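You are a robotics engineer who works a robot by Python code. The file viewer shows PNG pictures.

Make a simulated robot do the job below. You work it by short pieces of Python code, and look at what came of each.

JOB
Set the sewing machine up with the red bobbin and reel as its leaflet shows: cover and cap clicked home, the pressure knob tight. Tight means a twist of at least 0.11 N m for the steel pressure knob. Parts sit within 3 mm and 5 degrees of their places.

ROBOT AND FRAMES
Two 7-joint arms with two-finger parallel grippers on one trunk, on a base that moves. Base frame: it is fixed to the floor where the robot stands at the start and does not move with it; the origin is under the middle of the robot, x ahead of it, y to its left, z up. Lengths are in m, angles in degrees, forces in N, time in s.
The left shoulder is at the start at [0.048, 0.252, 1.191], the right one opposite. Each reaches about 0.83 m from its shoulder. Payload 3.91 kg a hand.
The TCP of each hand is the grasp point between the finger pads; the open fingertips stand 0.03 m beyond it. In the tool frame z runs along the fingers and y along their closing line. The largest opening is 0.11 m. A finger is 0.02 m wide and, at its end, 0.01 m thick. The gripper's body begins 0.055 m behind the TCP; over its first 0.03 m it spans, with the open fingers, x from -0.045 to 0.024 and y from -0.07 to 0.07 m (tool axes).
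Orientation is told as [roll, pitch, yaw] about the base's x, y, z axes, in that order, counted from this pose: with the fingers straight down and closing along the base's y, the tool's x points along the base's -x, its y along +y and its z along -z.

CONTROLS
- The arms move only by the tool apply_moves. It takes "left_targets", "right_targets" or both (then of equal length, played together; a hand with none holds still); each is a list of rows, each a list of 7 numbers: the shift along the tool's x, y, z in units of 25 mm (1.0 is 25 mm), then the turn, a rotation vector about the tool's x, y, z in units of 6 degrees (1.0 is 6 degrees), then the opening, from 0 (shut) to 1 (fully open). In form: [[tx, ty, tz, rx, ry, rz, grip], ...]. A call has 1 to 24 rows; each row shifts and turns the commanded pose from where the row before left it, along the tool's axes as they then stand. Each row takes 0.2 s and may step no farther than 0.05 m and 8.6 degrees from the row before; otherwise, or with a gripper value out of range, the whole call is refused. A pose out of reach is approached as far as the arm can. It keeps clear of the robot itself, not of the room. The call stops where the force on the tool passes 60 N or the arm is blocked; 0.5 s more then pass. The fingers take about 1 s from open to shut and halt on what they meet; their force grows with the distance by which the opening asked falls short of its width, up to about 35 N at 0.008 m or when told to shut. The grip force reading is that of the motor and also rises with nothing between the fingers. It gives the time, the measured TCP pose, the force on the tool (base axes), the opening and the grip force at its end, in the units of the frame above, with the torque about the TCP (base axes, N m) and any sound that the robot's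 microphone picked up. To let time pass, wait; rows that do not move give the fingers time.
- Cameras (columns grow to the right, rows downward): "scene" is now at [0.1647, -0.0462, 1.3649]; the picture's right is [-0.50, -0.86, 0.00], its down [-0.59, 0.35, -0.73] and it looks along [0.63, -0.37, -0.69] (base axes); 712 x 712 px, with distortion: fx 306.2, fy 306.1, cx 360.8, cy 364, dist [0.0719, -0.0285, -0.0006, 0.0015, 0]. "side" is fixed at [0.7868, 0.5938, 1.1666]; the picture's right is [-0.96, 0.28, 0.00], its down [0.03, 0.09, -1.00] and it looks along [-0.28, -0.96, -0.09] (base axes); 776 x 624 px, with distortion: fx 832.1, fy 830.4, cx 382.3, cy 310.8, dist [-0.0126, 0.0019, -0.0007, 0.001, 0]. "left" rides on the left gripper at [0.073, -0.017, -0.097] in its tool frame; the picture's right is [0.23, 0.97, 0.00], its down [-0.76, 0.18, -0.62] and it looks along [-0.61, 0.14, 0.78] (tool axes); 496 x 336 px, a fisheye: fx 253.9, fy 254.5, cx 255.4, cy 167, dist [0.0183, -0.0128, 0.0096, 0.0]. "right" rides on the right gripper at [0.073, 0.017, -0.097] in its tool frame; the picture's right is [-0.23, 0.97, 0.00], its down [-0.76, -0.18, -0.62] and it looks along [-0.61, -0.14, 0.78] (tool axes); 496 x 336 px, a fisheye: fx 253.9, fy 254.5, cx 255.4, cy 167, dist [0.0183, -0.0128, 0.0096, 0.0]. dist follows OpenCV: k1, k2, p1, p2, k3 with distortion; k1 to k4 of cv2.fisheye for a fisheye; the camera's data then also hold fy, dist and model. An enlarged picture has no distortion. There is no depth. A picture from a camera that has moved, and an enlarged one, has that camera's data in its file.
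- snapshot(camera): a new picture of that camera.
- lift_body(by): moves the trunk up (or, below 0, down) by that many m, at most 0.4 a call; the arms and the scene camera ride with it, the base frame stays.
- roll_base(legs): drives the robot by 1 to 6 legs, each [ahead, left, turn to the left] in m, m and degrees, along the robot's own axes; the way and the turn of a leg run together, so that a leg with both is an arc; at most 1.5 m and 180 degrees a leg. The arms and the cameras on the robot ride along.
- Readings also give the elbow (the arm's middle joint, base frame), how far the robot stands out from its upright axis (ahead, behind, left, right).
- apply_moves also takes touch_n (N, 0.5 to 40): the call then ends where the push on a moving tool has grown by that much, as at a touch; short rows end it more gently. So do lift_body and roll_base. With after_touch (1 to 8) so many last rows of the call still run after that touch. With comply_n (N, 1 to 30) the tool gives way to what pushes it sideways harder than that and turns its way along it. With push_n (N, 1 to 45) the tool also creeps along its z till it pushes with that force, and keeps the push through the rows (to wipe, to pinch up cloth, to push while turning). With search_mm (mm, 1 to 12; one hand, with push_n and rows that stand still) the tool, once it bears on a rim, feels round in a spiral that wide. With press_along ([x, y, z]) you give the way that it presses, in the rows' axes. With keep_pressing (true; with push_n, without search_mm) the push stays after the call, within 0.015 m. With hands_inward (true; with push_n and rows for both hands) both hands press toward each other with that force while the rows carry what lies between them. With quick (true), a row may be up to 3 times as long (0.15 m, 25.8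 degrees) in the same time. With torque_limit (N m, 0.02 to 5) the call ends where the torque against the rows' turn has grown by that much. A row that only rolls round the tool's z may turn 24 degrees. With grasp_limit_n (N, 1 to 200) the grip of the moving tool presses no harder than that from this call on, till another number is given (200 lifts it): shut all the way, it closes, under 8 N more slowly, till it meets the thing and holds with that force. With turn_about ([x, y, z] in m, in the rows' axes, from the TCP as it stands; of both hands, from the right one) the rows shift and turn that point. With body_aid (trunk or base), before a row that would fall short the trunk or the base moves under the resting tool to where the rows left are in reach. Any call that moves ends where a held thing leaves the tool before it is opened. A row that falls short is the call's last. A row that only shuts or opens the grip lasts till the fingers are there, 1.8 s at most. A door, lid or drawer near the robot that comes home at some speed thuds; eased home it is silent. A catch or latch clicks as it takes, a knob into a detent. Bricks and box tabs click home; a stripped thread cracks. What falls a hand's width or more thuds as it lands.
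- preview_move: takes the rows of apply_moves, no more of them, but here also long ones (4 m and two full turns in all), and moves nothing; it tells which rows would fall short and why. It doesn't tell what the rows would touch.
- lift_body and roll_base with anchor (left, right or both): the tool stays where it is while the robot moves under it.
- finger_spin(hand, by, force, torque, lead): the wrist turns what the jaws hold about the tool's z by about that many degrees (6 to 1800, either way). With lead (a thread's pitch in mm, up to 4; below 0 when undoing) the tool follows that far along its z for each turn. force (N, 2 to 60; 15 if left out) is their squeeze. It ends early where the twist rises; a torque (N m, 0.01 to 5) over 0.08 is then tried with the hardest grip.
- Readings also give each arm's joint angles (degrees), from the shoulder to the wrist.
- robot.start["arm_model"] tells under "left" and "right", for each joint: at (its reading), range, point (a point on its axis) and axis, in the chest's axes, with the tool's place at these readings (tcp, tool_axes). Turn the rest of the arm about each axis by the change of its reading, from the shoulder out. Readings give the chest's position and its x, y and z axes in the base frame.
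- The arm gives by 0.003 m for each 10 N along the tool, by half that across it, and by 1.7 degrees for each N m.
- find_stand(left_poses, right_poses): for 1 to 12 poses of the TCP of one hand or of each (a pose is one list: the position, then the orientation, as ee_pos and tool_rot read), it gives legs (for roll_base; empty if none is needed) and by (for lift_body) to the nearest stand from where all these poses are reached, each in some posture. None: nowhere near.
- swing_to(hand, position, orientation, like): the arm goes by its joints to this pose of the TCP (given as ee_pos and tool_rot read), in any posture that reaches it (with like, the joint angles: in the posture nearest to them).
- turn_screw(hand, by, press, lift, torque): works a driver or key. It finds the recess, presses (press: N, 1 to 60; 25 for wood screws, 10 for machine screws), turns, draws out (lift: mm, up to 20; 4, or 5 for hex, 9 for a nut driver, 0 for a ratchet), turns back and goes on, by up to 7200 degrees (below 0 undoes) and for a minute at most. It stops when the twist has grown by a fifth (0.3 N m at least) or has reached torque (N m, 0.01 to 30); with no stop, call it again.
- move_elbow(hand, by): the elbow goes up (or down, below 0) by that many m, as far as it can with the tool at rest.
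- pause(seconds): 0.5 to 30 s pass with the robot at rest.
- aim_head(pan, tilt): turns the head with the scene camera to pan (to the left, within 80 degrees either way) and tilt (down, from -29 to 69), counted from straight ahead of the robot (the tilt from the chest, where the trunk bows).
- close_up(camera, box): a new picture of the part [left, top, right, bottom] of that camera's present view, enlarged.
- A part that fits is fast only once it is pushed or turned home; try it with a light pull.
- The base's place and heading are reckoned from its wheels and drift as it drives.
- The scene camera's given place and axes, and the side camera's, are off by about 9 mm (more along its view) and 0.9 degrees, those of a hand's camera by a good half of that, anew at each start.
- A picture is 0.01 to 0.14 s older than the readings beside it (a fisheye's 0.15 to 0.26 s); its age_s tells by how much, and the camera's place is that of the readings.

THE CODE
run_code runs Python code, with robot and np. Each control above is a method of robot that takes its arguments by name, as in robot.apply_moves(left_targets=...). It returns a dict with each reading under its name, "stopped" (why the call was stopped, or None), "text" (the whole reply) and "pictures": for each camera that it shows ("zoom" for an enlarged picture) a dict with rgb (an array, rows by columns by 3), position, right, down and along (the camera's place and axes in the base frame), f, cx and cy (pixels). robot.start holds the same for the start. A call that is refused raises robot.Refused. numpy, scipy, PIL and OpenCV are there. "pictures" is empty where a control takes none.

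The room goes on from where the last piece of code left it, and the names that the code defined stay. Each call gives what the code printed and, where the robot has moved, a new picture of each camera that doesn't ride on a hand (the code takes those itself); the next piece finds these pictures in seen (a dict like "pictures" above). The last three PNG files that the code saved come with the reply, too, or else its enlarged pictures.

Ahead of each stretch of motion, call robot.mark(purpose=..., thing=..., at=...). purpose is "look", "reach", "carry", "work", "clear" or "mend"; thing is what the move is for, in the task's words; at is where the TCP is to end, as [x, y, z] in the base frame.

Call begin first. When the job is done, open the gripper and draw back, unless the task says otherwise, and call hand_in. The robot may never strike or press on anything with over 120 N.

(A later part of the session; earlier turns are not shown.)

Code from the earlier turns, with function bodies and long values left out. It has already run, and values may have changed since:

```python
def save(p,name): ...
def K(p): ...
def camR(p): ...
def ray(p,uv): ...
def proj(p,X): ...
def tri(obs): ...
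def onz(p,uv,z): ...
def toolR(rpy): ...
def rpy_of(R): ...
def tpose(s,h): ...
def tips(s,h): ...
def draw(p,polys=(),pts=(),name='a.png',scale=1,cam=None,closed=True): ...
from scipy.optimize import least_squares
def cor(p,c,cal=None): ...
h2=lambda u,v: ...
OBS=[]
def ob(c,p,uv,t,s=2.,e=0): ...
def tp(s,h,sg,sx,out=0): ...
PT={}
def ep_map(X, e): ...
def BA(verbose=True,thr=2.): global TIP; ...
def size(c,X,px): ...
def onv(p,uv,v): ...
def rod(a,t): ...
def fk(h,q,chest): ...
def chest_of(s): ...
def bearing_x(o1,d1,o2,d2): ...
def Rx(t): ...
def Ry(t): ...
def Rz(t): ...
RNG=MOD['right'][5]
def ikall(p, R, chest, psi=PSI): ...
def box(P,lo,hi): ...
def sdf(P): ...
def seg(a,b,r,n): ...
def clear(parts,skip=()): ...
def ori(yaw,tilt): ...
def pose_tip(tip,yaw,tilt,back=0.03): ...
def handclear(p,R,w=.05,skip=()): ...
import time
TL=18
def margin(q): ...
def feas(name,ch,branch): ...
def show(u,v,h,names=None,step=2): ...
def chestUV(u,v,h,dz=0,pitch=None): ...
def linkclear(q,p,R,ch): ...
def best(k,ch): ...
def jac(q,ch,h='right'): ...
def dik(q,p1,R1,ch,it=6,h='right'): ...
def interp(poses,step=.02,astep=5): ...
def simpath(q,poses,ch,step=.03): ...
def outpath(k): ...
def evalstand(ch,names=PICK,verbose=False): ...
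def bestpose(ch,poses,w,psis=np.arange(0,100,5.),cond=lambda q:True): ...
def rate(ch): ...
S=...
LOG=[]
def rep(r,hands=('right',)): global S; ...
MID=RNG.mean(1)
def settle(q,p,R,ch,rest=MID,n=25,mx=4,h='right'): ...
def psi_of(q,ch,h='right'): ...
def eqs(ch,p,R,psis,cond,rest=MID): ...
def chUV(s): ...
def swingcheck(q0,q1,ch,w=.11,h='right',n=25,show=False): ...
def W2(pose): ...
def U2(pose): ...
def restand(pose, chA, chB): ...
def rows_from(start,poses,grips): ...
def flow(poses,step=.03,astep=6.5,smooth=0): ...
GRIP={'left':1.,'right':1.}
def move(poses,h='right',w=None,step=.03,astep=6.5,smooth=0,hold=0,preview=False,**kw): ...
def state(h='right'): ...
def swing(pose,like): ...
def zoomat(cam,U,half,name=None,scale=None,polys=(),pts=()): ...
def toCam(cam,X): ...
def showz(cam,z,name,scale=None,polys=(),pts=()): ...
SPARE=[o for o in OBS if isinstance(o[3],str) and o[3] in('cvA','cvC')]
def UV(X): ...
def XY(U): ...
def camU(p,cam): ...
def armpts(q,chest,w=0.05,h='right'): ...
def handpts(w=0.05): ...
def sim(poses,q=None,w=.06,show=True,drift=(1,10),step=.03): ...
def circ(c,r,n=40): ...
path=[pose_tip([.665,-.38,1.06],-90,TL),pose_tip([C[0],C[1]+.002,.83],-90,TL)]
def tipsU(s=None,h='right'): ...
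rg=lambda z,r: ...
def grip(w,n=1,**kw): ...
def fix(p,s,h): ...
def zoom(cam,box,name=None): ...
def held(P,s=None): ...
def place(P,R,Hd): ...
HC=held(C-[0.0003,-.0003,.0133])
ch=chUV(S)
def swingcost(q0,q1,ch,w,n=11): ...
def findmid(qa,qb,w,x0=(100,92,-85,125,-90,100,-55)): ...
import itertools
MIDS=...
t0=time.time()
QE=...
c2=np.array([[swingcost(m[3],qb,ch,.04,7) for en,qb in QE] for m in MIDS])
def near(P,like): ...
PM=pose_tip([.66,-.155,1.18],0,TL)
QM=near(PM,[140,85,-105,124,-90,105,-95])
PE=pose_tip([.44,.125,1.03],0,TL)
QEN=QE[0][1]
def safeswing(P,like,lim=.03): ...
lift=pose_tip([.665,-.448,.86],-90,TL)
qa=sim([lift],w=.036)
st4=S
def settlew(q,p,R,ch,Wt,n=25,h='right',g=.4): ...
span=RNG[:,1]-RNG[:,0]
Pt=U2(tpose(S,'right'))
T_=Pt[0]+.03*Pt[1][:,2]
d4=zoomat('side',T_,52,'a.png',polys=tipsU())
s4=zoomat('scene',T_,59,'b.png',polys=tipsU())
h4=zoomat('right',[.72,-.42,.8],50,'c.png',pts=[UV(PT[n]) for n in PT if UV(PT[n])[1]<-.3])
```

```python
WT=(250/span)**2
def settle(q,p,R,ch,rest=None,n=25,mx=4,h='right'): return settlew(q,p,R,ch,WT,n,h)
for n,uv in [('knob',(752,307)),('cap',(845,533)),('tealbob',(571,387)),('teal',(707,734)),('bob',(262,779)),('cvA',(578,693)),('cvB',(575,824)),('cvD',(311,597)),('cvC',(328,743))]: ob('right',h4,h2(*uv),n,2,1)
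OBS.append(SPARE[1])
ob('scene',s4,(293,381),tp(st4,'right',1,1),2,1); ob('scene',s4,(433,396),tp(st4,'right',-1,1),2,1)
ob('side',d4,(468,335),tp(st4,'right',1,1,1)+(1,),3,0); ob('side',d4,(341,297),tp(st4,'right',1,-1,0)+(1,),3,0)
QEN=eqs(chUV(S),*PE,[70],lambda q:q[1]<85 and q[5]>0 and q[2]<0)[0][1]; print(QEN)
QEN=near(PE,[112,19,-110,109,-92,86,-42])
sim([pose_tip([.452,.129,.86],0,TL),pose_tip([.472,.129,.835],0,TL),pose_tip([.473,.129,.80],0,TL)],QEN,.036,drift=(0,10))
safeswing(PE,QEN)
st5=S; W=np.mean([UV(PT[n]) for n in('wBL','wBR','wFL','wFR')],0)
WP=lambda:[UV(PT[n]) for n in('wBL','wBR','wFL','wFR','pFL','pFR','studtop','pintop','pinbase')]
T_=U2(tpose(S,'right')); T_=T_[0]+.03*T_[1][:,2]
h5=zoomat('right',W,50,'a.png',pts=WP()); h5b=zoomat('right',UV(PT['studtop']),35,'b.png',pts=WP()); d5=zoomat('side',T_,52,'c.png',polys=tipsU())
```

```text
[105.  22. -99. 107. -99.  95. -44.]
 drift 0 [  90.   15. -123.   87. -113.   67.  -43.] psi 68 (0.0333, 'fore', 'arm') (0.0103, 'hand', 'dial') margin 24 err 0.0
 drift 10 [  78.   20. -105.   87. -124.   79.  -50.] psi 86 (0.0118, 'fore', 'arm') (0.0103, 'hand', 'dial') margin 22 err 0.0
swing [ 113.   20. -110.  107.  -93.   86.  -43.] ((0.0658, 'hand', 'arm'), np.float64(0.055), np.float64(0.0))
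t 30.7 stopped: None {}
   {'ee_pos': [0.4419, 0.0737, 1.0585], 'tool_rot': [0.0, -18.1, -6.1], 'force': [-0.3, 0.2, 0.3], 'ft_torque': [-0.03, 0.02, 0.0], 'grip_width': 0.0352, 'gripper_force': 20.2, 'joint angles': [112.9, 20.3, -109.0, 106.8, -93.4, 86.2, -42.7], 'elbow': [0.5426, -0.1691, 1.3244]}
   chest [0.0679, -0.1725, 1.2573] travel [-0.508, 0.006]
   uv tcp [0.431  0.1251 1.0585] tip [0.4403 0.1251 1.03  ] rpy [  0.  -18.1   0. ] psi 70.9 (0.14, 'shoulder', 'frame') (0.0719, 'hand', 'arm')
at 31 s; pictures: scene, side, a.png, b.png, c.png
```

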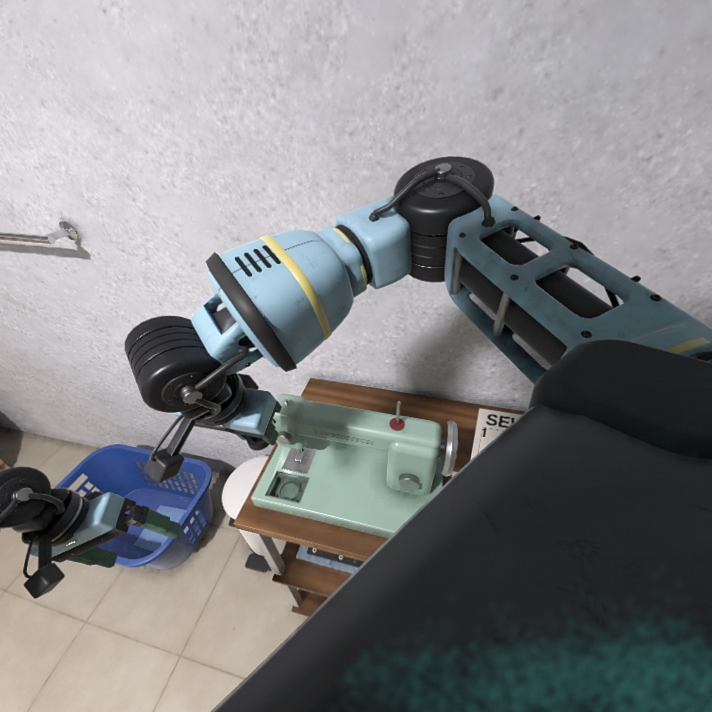

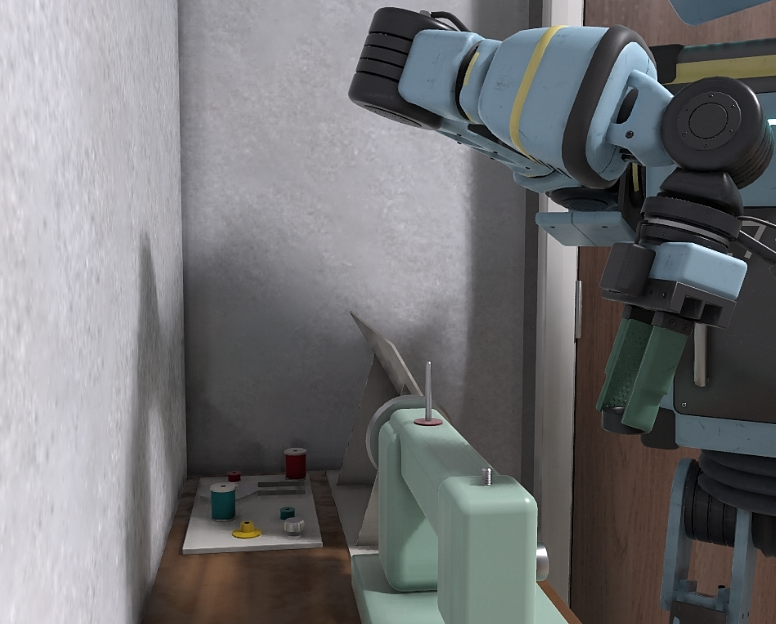

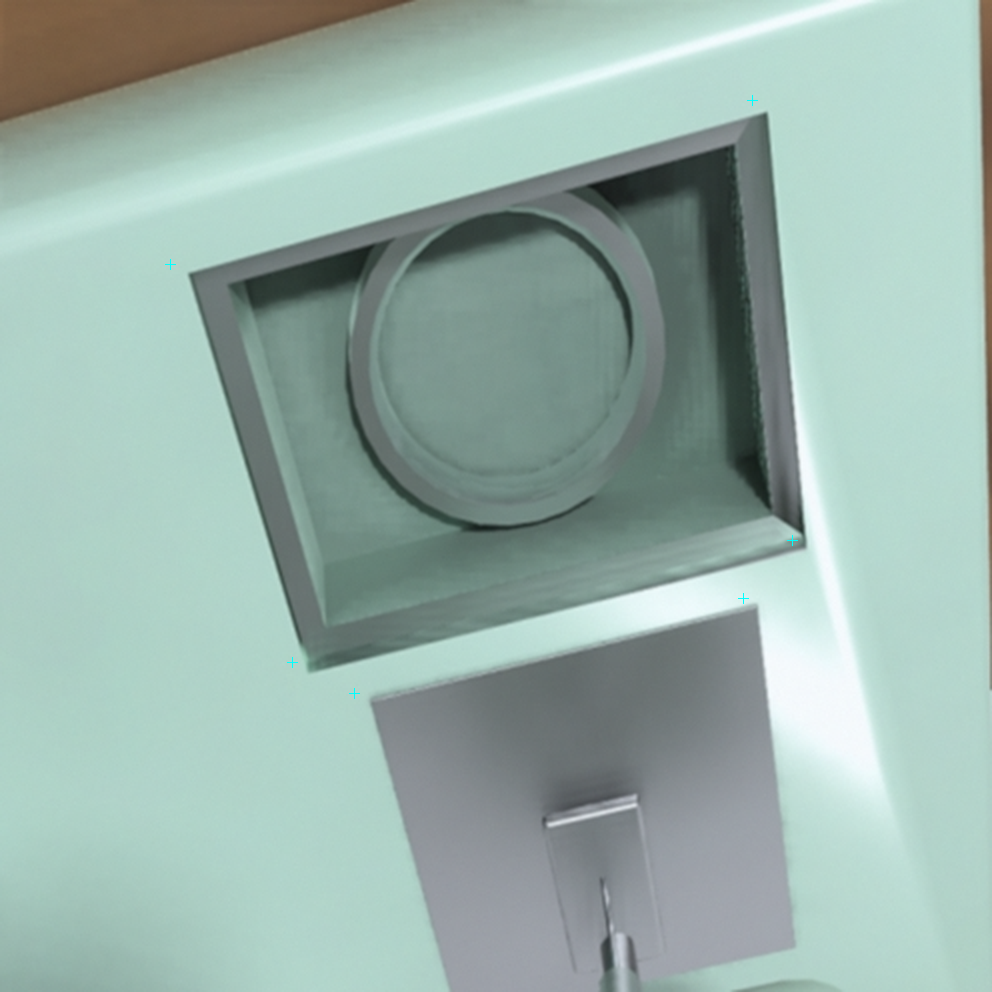

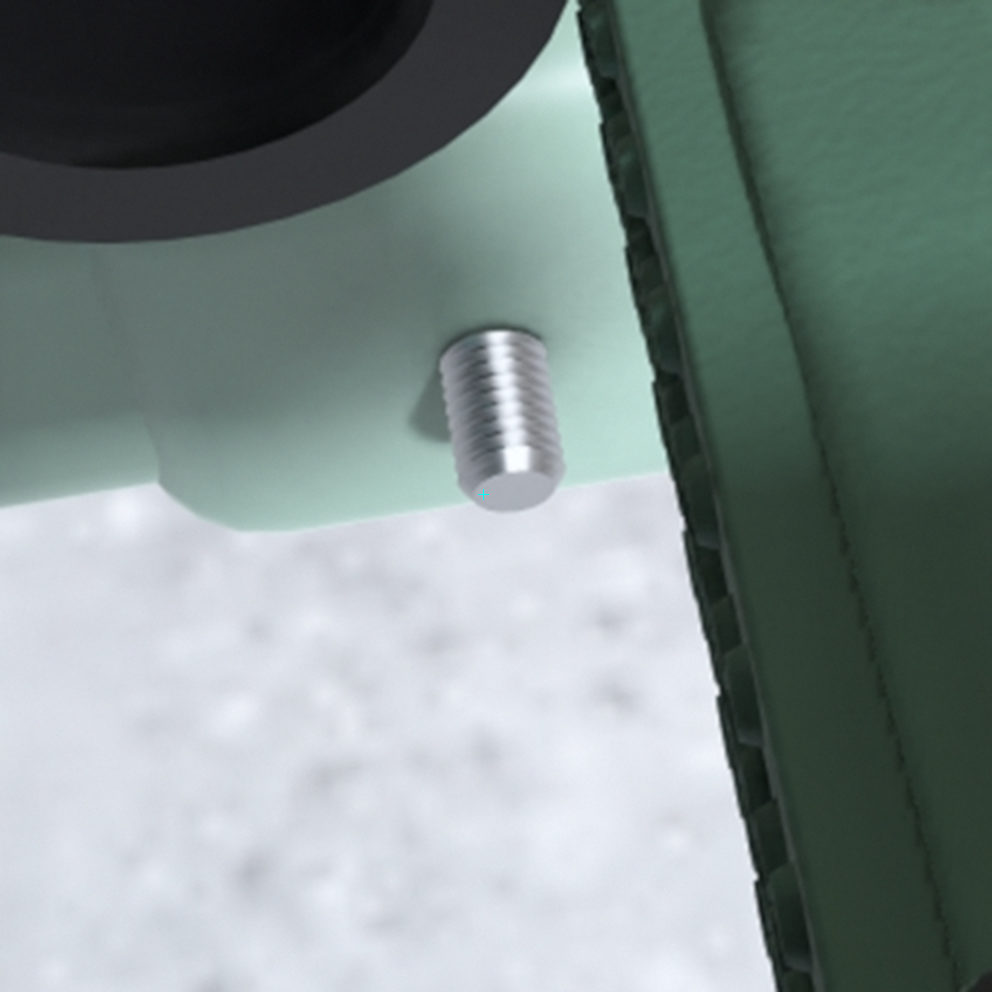

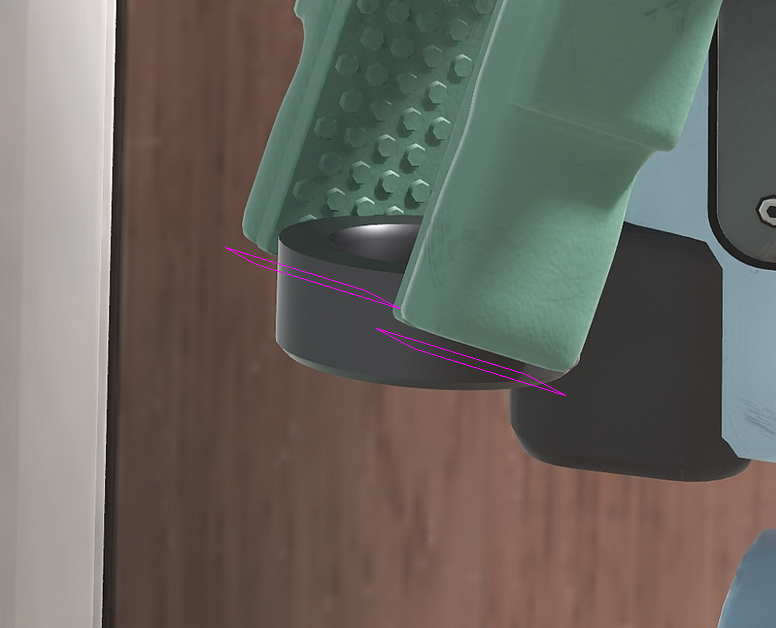

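```python
for n,uv in [('wFR',(189,274)),('wFL',(767,112)),('wBL',(806,547)),('wBR',(308,672)),('pFR',(371,701)),('pFL',(758,605))]: ob('right',h5,h2(*uv),n,1,1)
ob('right',h5b,h2(516,491),'studtop',1.5,1)
ob('side',d5,(391,317),tp(st5,'right',1,-1,0)+(1,),3,0); ob('side',d5,(576,375),tp(st5,'right',1,1,1)+(1,),5,0)
BA(False)
for n in ('wBL','wBR','wFL','wFR','studtop','pintop','pinbase','case','bob','cvA','cvB','cvC','cvD'): print(n,UV(PT[n]))
W=np.mean([UV(PT[n]) for n in('wBL','wBR','wFL','wFR')],0); print(W)
RW=ori(0,TL); path=[pose_tip([.448,W[1],.88],0,TL),place([W[0]-.004,W[1],.826],RW,HC)]
sim(path,w=.036,drift=(0,10))
```

```text
scene [-17.5   4.    1.4] [ 1.33 -1.02  0.45] +- [0.9 0.7 0.5] [0.06 0.09 0.04]
side [-1.6 -1.6 -4.1] [ 0.09 -0.09 -0.06] +- [1.1 0.8 0.9] [0.04 0.07 0.05]
left [-0.6 -3.3 -2.9] [-0.23 -0.59 -0.5 ] +- [0.3 0.5 0.6] [0.08 0.06 0.06]
right [-4.9 -3.6 -7.2] [-0.23 -0.65 -0.09] +- [0.2 0.4 0.5] [0.04 0.05 0.05]
tip [0.0098 0.0292] ep {1: array([0., 0., 0.]), 0: array([ 0.0004,  0.0019, -0.0217])} cost 83.34394849478656
res 8 side tip [ 3.5 -2.2]
res 9 side tip [4.1 0.2]
res 98 scene wBL [0.1 3. ]
res 108 right tip [-5.3  1.2]
res 109 right tip [ 3.1 -0.6]
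res 110 right tip [4.9 0.5]
res 112 side tip [-5.3 -2.4]
res 122 right tip [ 8.2 -2.8]
wBL [0.4981 0.1686 0.8166]
wBR [0.4971 0.093  0.8166]
wFL [0.4427 0.1692 0.8164]
wFR [0.442  0.0934 0.8162]
studtop [0.5447 0.1337 1.002 ]
pintop [ 0.5425 -0.0797  1.045 ]
pinbase [ 0.5427 -0.0798  0.9875]
case [ 0.6634 -0.4504  0.8027]
bob [ 0.743  -0.5773  0.7998]
cvA [ 0.7472 -0.4592  0.7936]
cvB [ 0.7897 -0.4965  0.7914]
cvC [ 0.7414 -0.5523  0.7916]
cvD [ 0.6999 -0.5163  0.7921]
[0.47   0.131  0.8164]
 drift 0 [  93.   16. -121.   91. -111.   70.  -43.] psi 69 (0.0594, 'fore', 'arm') (0.0129, 'hand', 'dial') margin 26 err 0.0
 drift 10 [  82.   21. -105.   91. -121.   82.  -49.] psi 86 (0.0295, 'fore', 'pin') (0.0129, 'hand', 'dial') margin 22 err 0.0
at 31 s; pictures: none, as the robot has not moved
```

```python
move(path,step=.03,smooth=30,hold=1)
st6=S
def heldcirc(Hd,dz,r,s=None):
    p,R=U2(tpose(s or S,'right')); c=p+R@Hd[0]; n=R@Hd[1]; a=np.cross([0,1,0],n); a/=np.linalg.norm(a); b=np.cross(n,a); t=np.linspace(0,2*np.pi,40,endpoint=False)
    return c+n*dz+r*(np.outer(np.cos(t),a)+np.outer(np.sin(t),b))
pol=lambda:[heldcirc(HC,0,.0178),heldcirc(HC,.0133,.0178),circ([W[0],W[1],W[2]-.0165],.0225)]
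h6=zoomat('right',W,85,'a.png',polys=pol(),pts=WP()); l6=zoomat('left',W+[0,0,.01],42,'b.png',polys=pol(),pts=WP()); s6=zoomat('scene',W,45,'c.png',polys=pol(),pts=WP())
```

```text
t 32.7 stopped: None {"right joints allow a turn about the tool's z of": [250.0, -130.0]}
   {'ee_pos': [0.4732, 0.0746, 0.8605], 'tool_rot': [0.0, -18.1, -6.0], 'force': [-0.3, -0.3, 0.3], 'ft_torque': [-0.01, -0.02, -0.03], 'grip_width': 0.0352, 'gripper_force': 21.0, 'joint angles': [92.6, 16.6, -120.1, 91.4, -112.0, 71.2, -43.2], 'elbow': [0.5371, -0.1482, 1.2063]}
   chest [0.0679, -0.1723, 1.2573] travel [-0.508, 0.006]
   uv tcp [0.462  0.1293 0.8605] tip [0.4713 0.1293 0.832 ] rpy [ -0.  -18.1   0.1] psi 69.8 (0.0577, 'fore', 'arm') (0.0116, 'hand', 'dial')
at 33 s; pictures: scene, side, a.png, b.png, c.png
```

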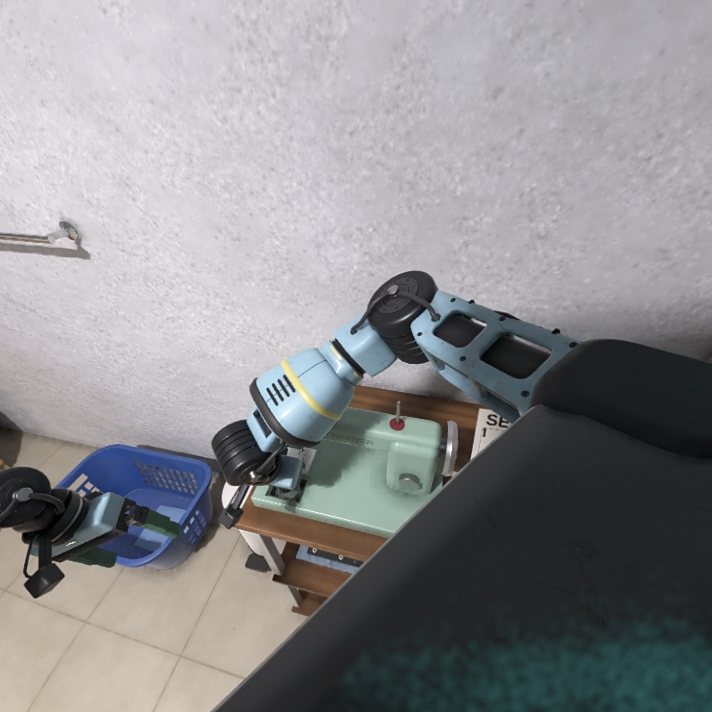

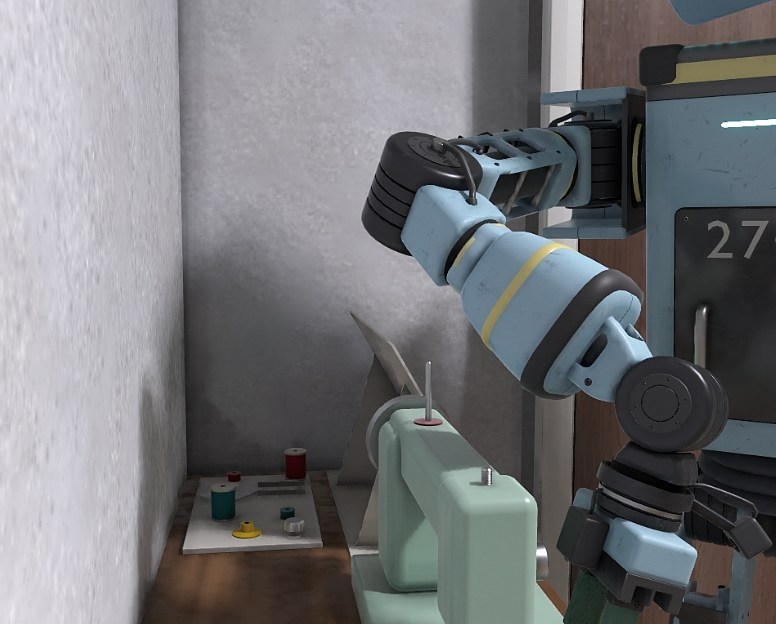

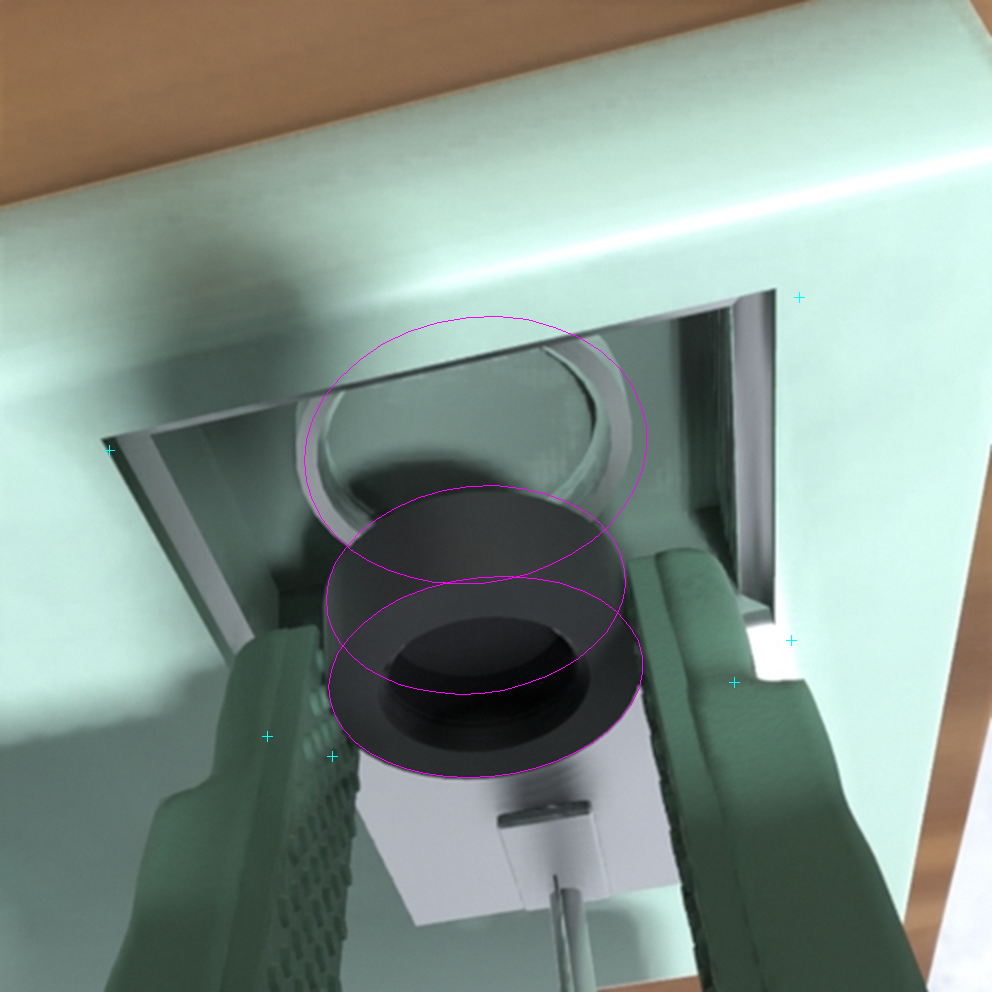

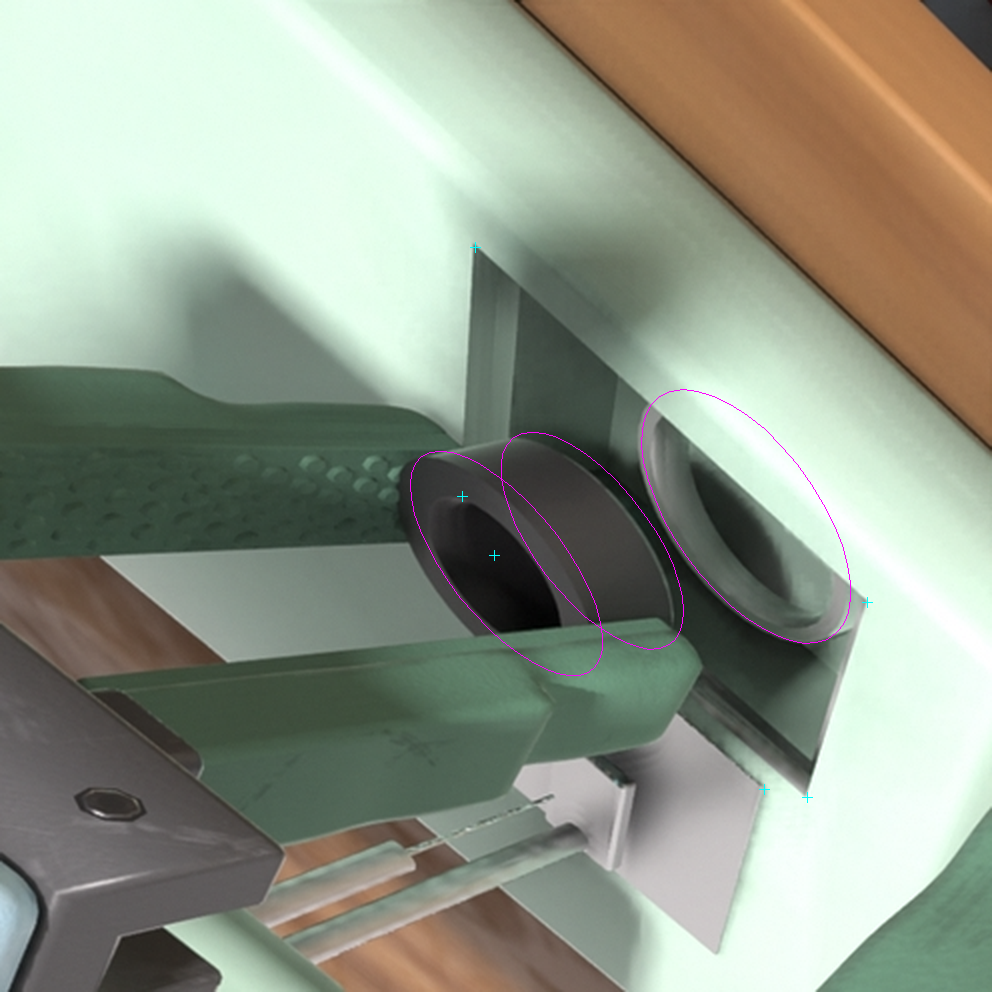

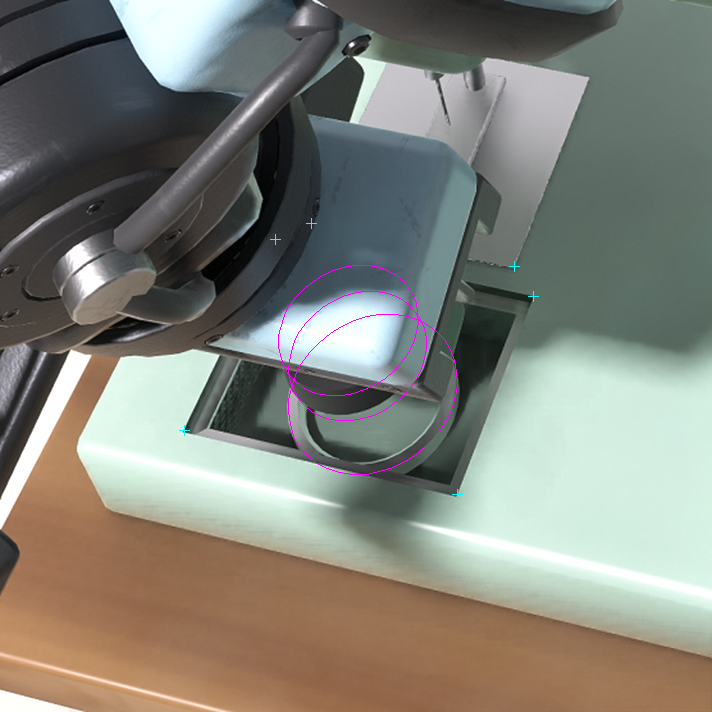

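```python
def solve_delta(handobs,fixobs):
    # true hand = reading + d. handobs: (camU, world pt, uv, sigma); fixobs: (camU, nominal held pt, uv, sigma)
    f=lambda d: np.concatenate([(proj(c,P-d)-uv)/s for c,P,uv,s in handobs]+[(proj(c,P+d)-uv)/s for c,P,uv,s in fixobs])
    s=least_squares(f,np.zeros(3),x_scale=.001); print('delta mm',(s.x*1000).round(2),'+-',(np.sqrt(np.diag(np.linalg.inv(s.jac.T@s.jac)))*1000).round(2),'res',s.fun.round(1)); return s.x
c6=camU(h6,'right'); cl=camU(l6,'left'); cs=camU(s6,'scene'); p,R=U2(tpose(S,'right')); B=p+R@HC[0]
ho=[(c6,UV(PT[n]),np.array(h2(*uv)),1) for n,uv in [('wFR',(101,439)),('wFL',(777,288)),('wBL',(775,621))]]
fo=[(cl,B+[0,0,.0133],proj(cl,B+[0,0,.0133])+[-5.5,2.5],1),(cs,B,proj(cs,B)+[5,-6],1.5)]
solve_delta(ho,[]); solve_delta([],fo); DW=solve_delta(ho,fo)
WL=W-DW; print('well in hand-reading coordinates',WL,'case bottom',B)
showz('right',h6,'a.png',polys=[circ([WL[0],WL[1],WL[2]-.0165],.0225),circ([WL[0],WL[1],WL[2]-.0165],.0197),circ([WL[0],WL[1],WL[2]-.022],.0183)],pts=[a-DW for a in WP()])
showz('left',l6,'b.png',polys=[heldcirc(HC,0,.0178)+DW,heldcirc(HC,.0133,.0178)+DW,circ([W[0],W[1],W[2]-.022],.0183)]+[t+DW for t in tipsU()])
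```

```text
delta mm [-0.94  1.53  3.86] +- [0.35 0.13 0.42] res [ 0.8 -1.  -0.3 -0.9 -0.5  2.5]
delta mm [ 1.55 -0.85  0.88] +- [0.36 0.27 0.33] res [ 0.1 -0.3 -0.2 -0.4]
delta mm [0.05 1.12 2.57] +- [0.21 0.12 0.24] res [ 0.1 -0.9  2.9 -1.6  1.9  3.4 -0.2  2.6 -7.1  0. ]
well in hand-reading coordinates [0.4699 0.1299 0.8139] case bottom [0.4671 0.1295 0.826 ]
at 33 s; pictures: a.png, b.png
```

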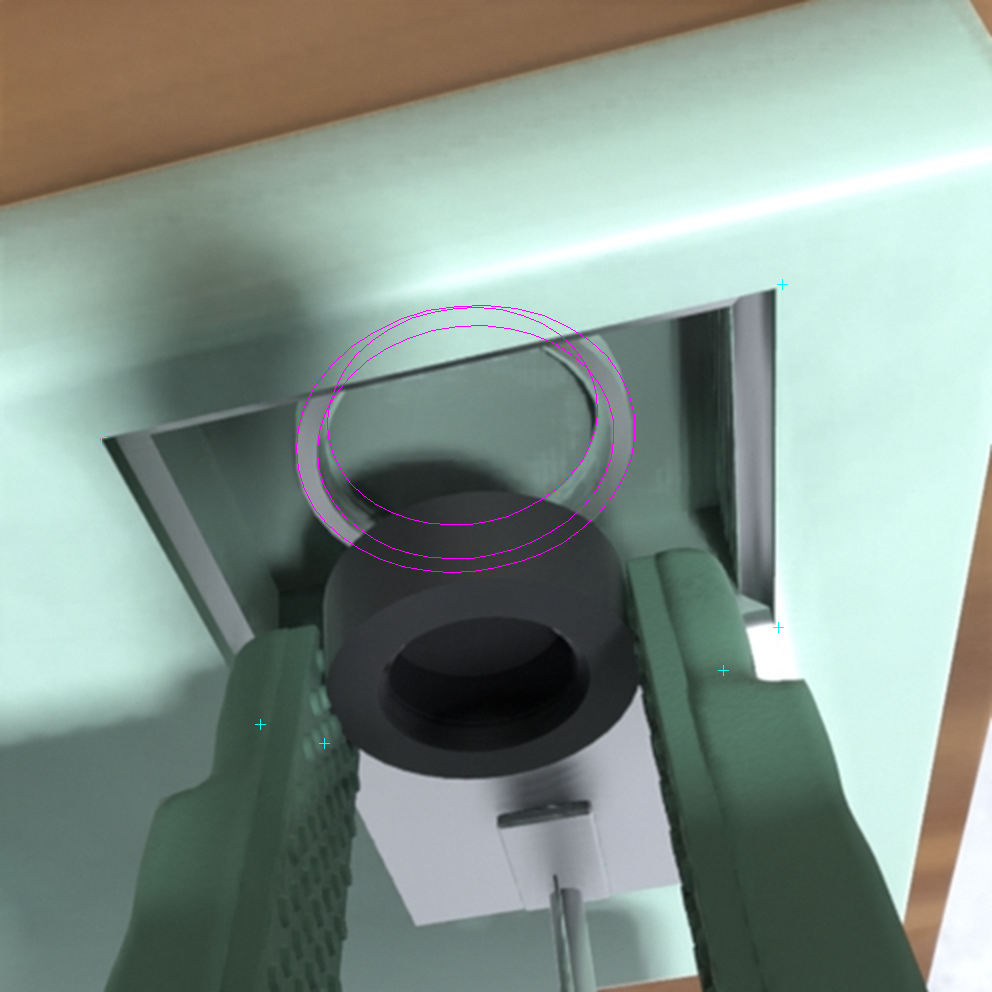

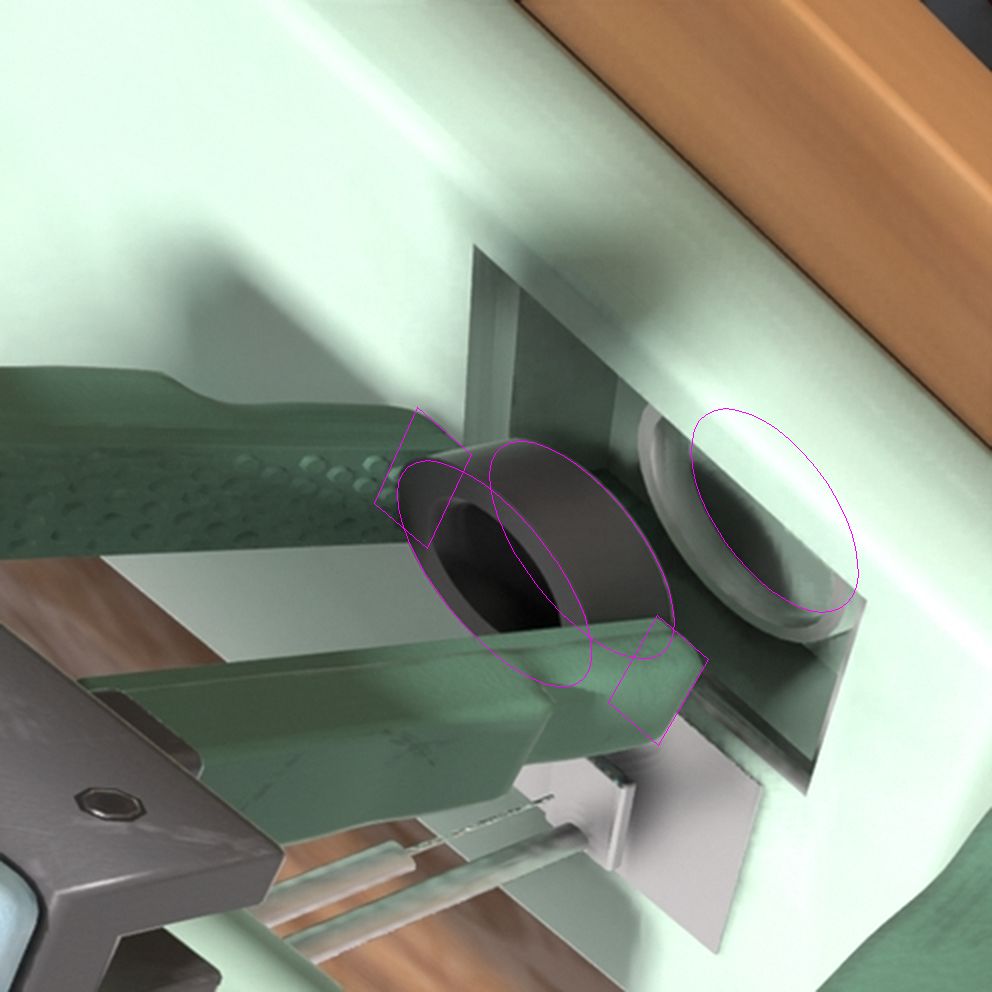

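```python
def shift(ds,w=None,hold=0,**kw):
    # relative straight steps in the shelf frame, one row each
    R=U2(tpose(S,'right'))[1]
    if w is not None: GRIP['right']=w/.11
    rows=[[*map(float,R.T@np.array(d)/.025),0,0,0,GRIP['right']] for d in list(ds)+[[0,0,0]]*hold]
    r=rep(robot.apply_moves(right_targets=rows,**kw)); state(); return r
def hpos(Hd): p,R=U2(tpose(S,'right')); return p+R@Hd[0]
d=np.array([.4702,.1300,.808])-hpos(HC)
r=shift([d*[.7,.7,.25],d*[.3,.3,.25],d*[0,0,.25],d*[0,0,.25]]+[[0,0,-.004]]*2+[[0,0,-.001]]*10,touch_n=3)
print(hpos(HC))
pol=lambda:[heldcirc(HC,.0133,.0178)]
h7=zoomat('right',W-[0,0,.012],75,'a.png',polys=pol(),pts=[a-DW for a in WP()]); l7=zoomat('left',W,42,'b.png',polys=pol(),pts=WP()); d7=zoom('side',[440,380,740,624],'c.png')
```

```text
t 35.0 stopped: stopped in row 9 (right hand): the force on the tool changed by as much as was asked; the commanded pose now lies on the row's line, as far along as the tool got {"right joints allow a turn about the tool's z of": [250.0, -130.0], 'stopped in row 9 (right hand)': "the force on the tool changed by as much as was asked; the commanded pose now lies on the row's line, as far along as the tool got"}
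   {'ee_pos': [0.4745, 0.077, 0.8336], 'tool_rot': [-0.1, -18.0, -6.1], 'force': [-1.1, 0.3, 0.3], 'ft_torque': [0.03, -0.03, 0.01], 'grip_width': 0.0352, 'gripper_force': 20.6, 'joint angles': [90.0, 14.8, -121.9, 87.1, -112.9, 68.3, -43.6], 'elbow': [0.5289, -0.142, 1.1903]}
   chest [0.0676, -0.1726, 1.2576] travel [-0.508, 0.006]
   uv tcp [0.463  0.1318 0.8336] tip [0.4723 0.1318 0.8051] rpy [ -0.1 -18.    0. ] psi 68.7 (0.0365, 'fore', 'arm') (0.0173, 'hand', 'dial')
[0.4681 0.1319 0.799 ]
at 35 s; pictures: scene, side, a.png, b.png, c.png
```

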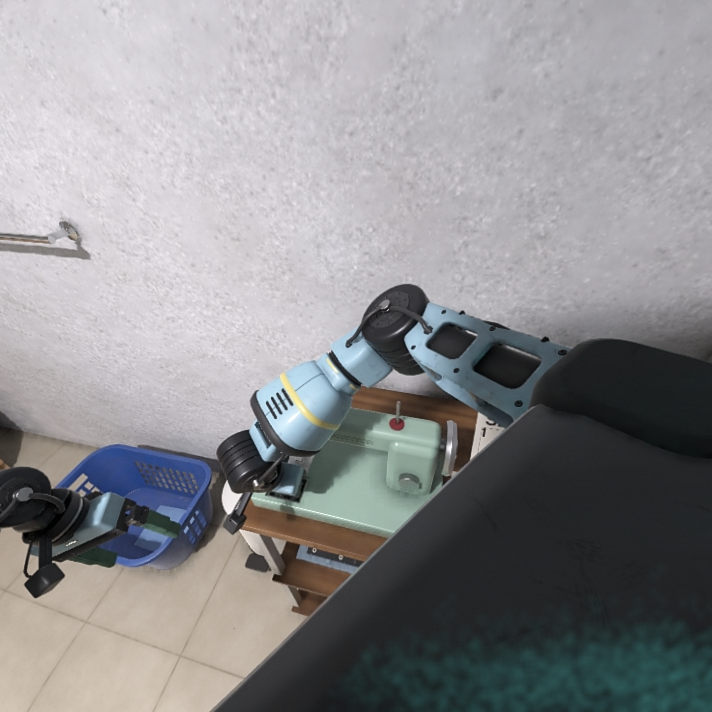

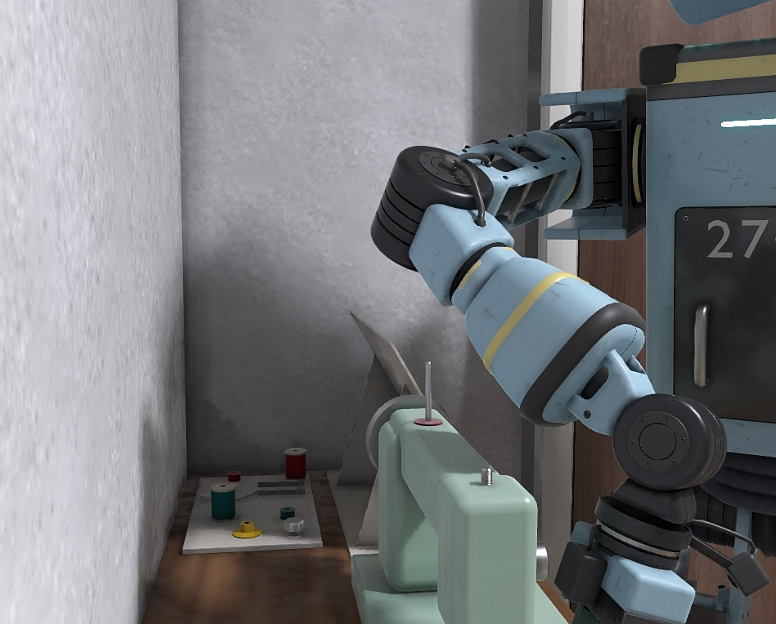

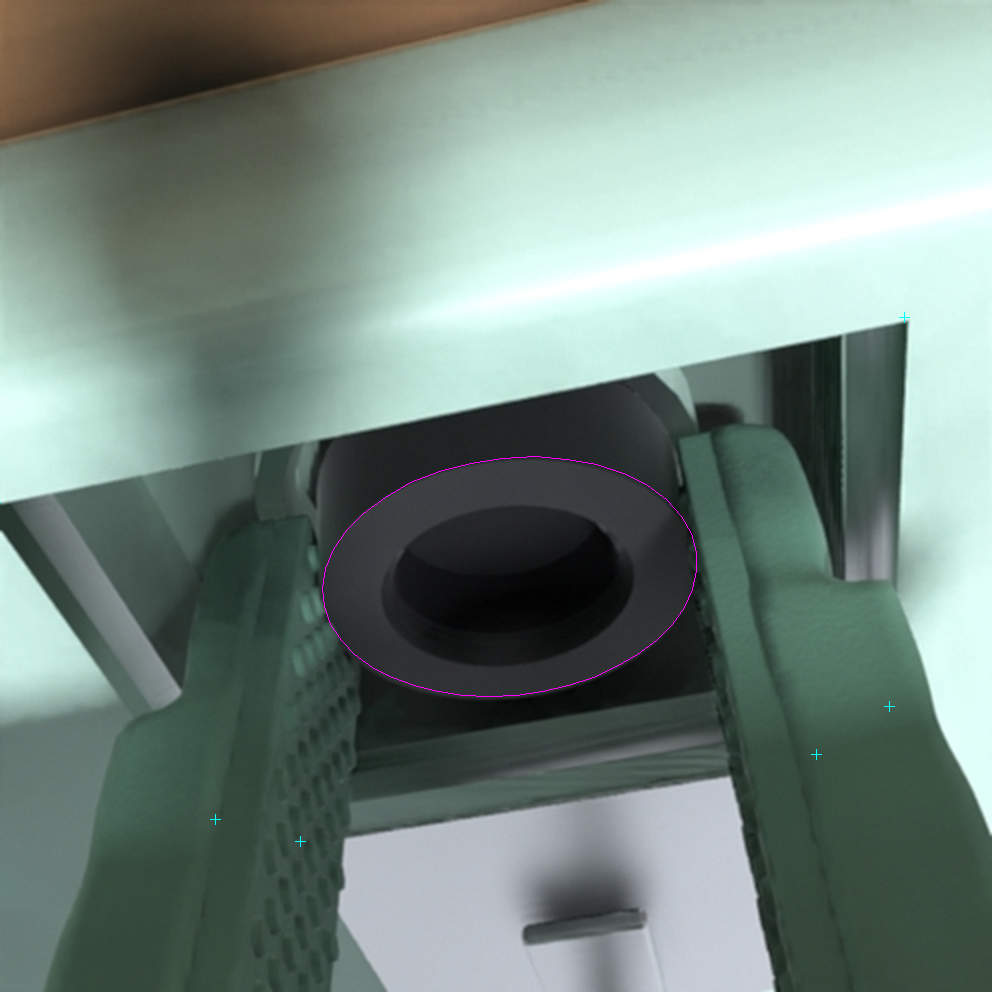

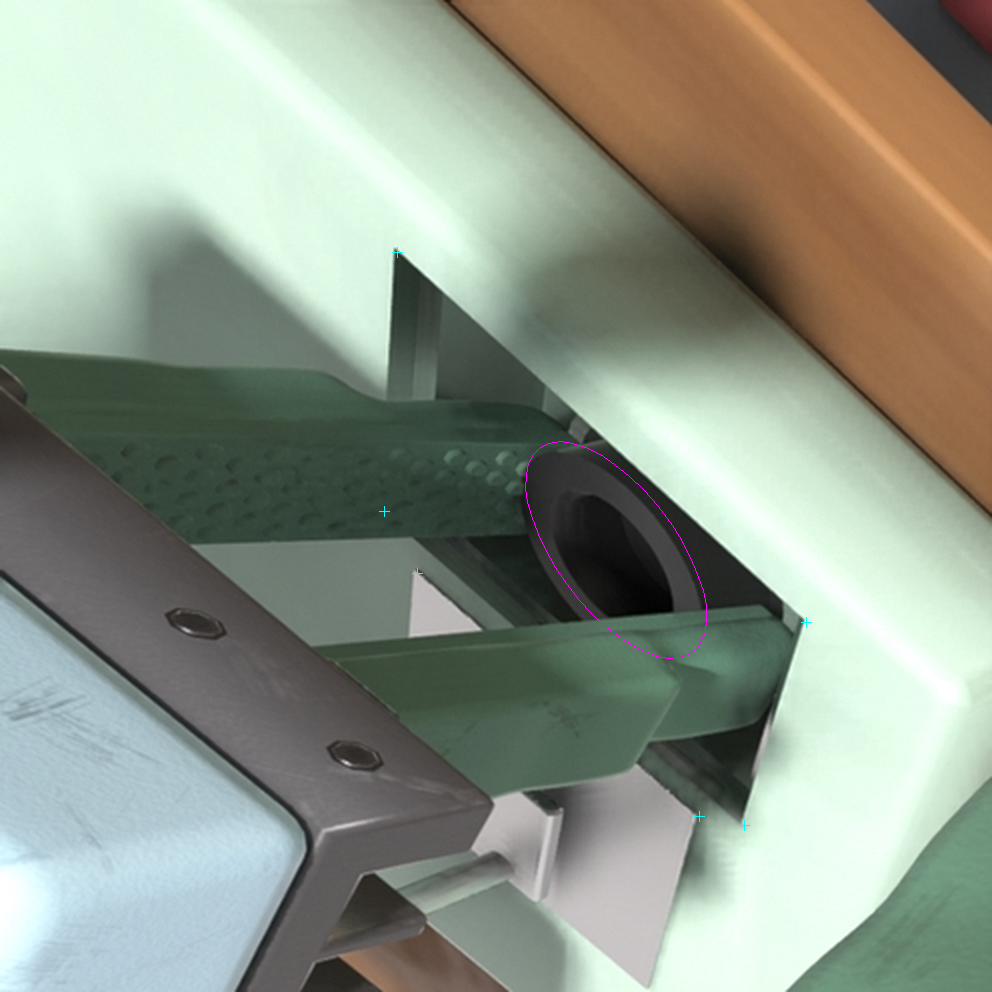

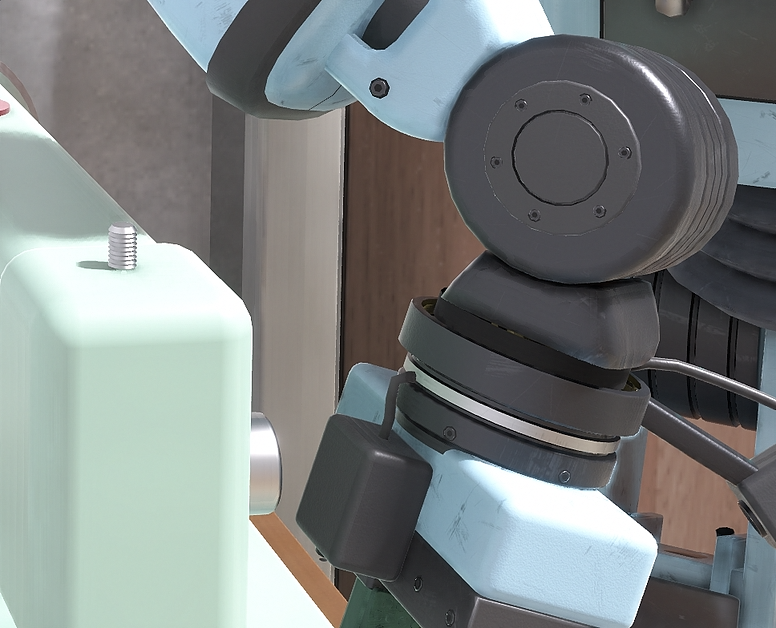

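```python
r=shift([[.0018,-.0018,.0003],[0,0,0]]+[[0,0,-.001]]*8,touch_n=4)
print(hpos(HC))
h7=zoomat('right',W-[0,0,.012],75,'a.png',polys=pol(),pts=[a-DW for a in WP()]); l7=zoomat('left',W,42,'b.png',polys=pol(),pts=WP())
```

```text
t 36.9 stopped: stopped in row 7 (right hand): the force on the tool changed by as much as was asked; the commanded pose now lies on the row's line, as far along as the tool got {"right joints allow a turn about the tool's z of": [250.0, -130.0], 'stopped in row 7 (right hand)': "the force on the tool changed by as much as was asked; the commanded pose now lies on the row's line, as far along as the tool got"}
   {'ee_pos': [0.4752, 0.0742, 0.8321], 'tool_rot': [-0.1, -18.0, -6.2], 'force': [0.6, 0.8, 0.0], 'ft_torque': [0.0, 0.01, 0.0], 'grip_width': 0.0352, 'gripper_force': 20.6, 'joint angles': [89.8, 15.0, -122.0, 87.2, -113.1, 68.1, -43.5], 'elbow': [0.532, -0.1425, 1.1904]}
   chest [0.0676, -0.1726, 1.2576] travel [-0.508, 0.006]
   uv tcp [0.464  0.1291 0.8321] tip [0.4733 0.1291 0.8036] rpy [ -0.1 -18.   -0.1] psi 68.7 (0.0346, 'fore', 'arm') (0.0161, 'hand', 'dial')
[0.4691 0.1292 0.7975]
at 37 s; pictures: scene, side, a.png, b.png
```

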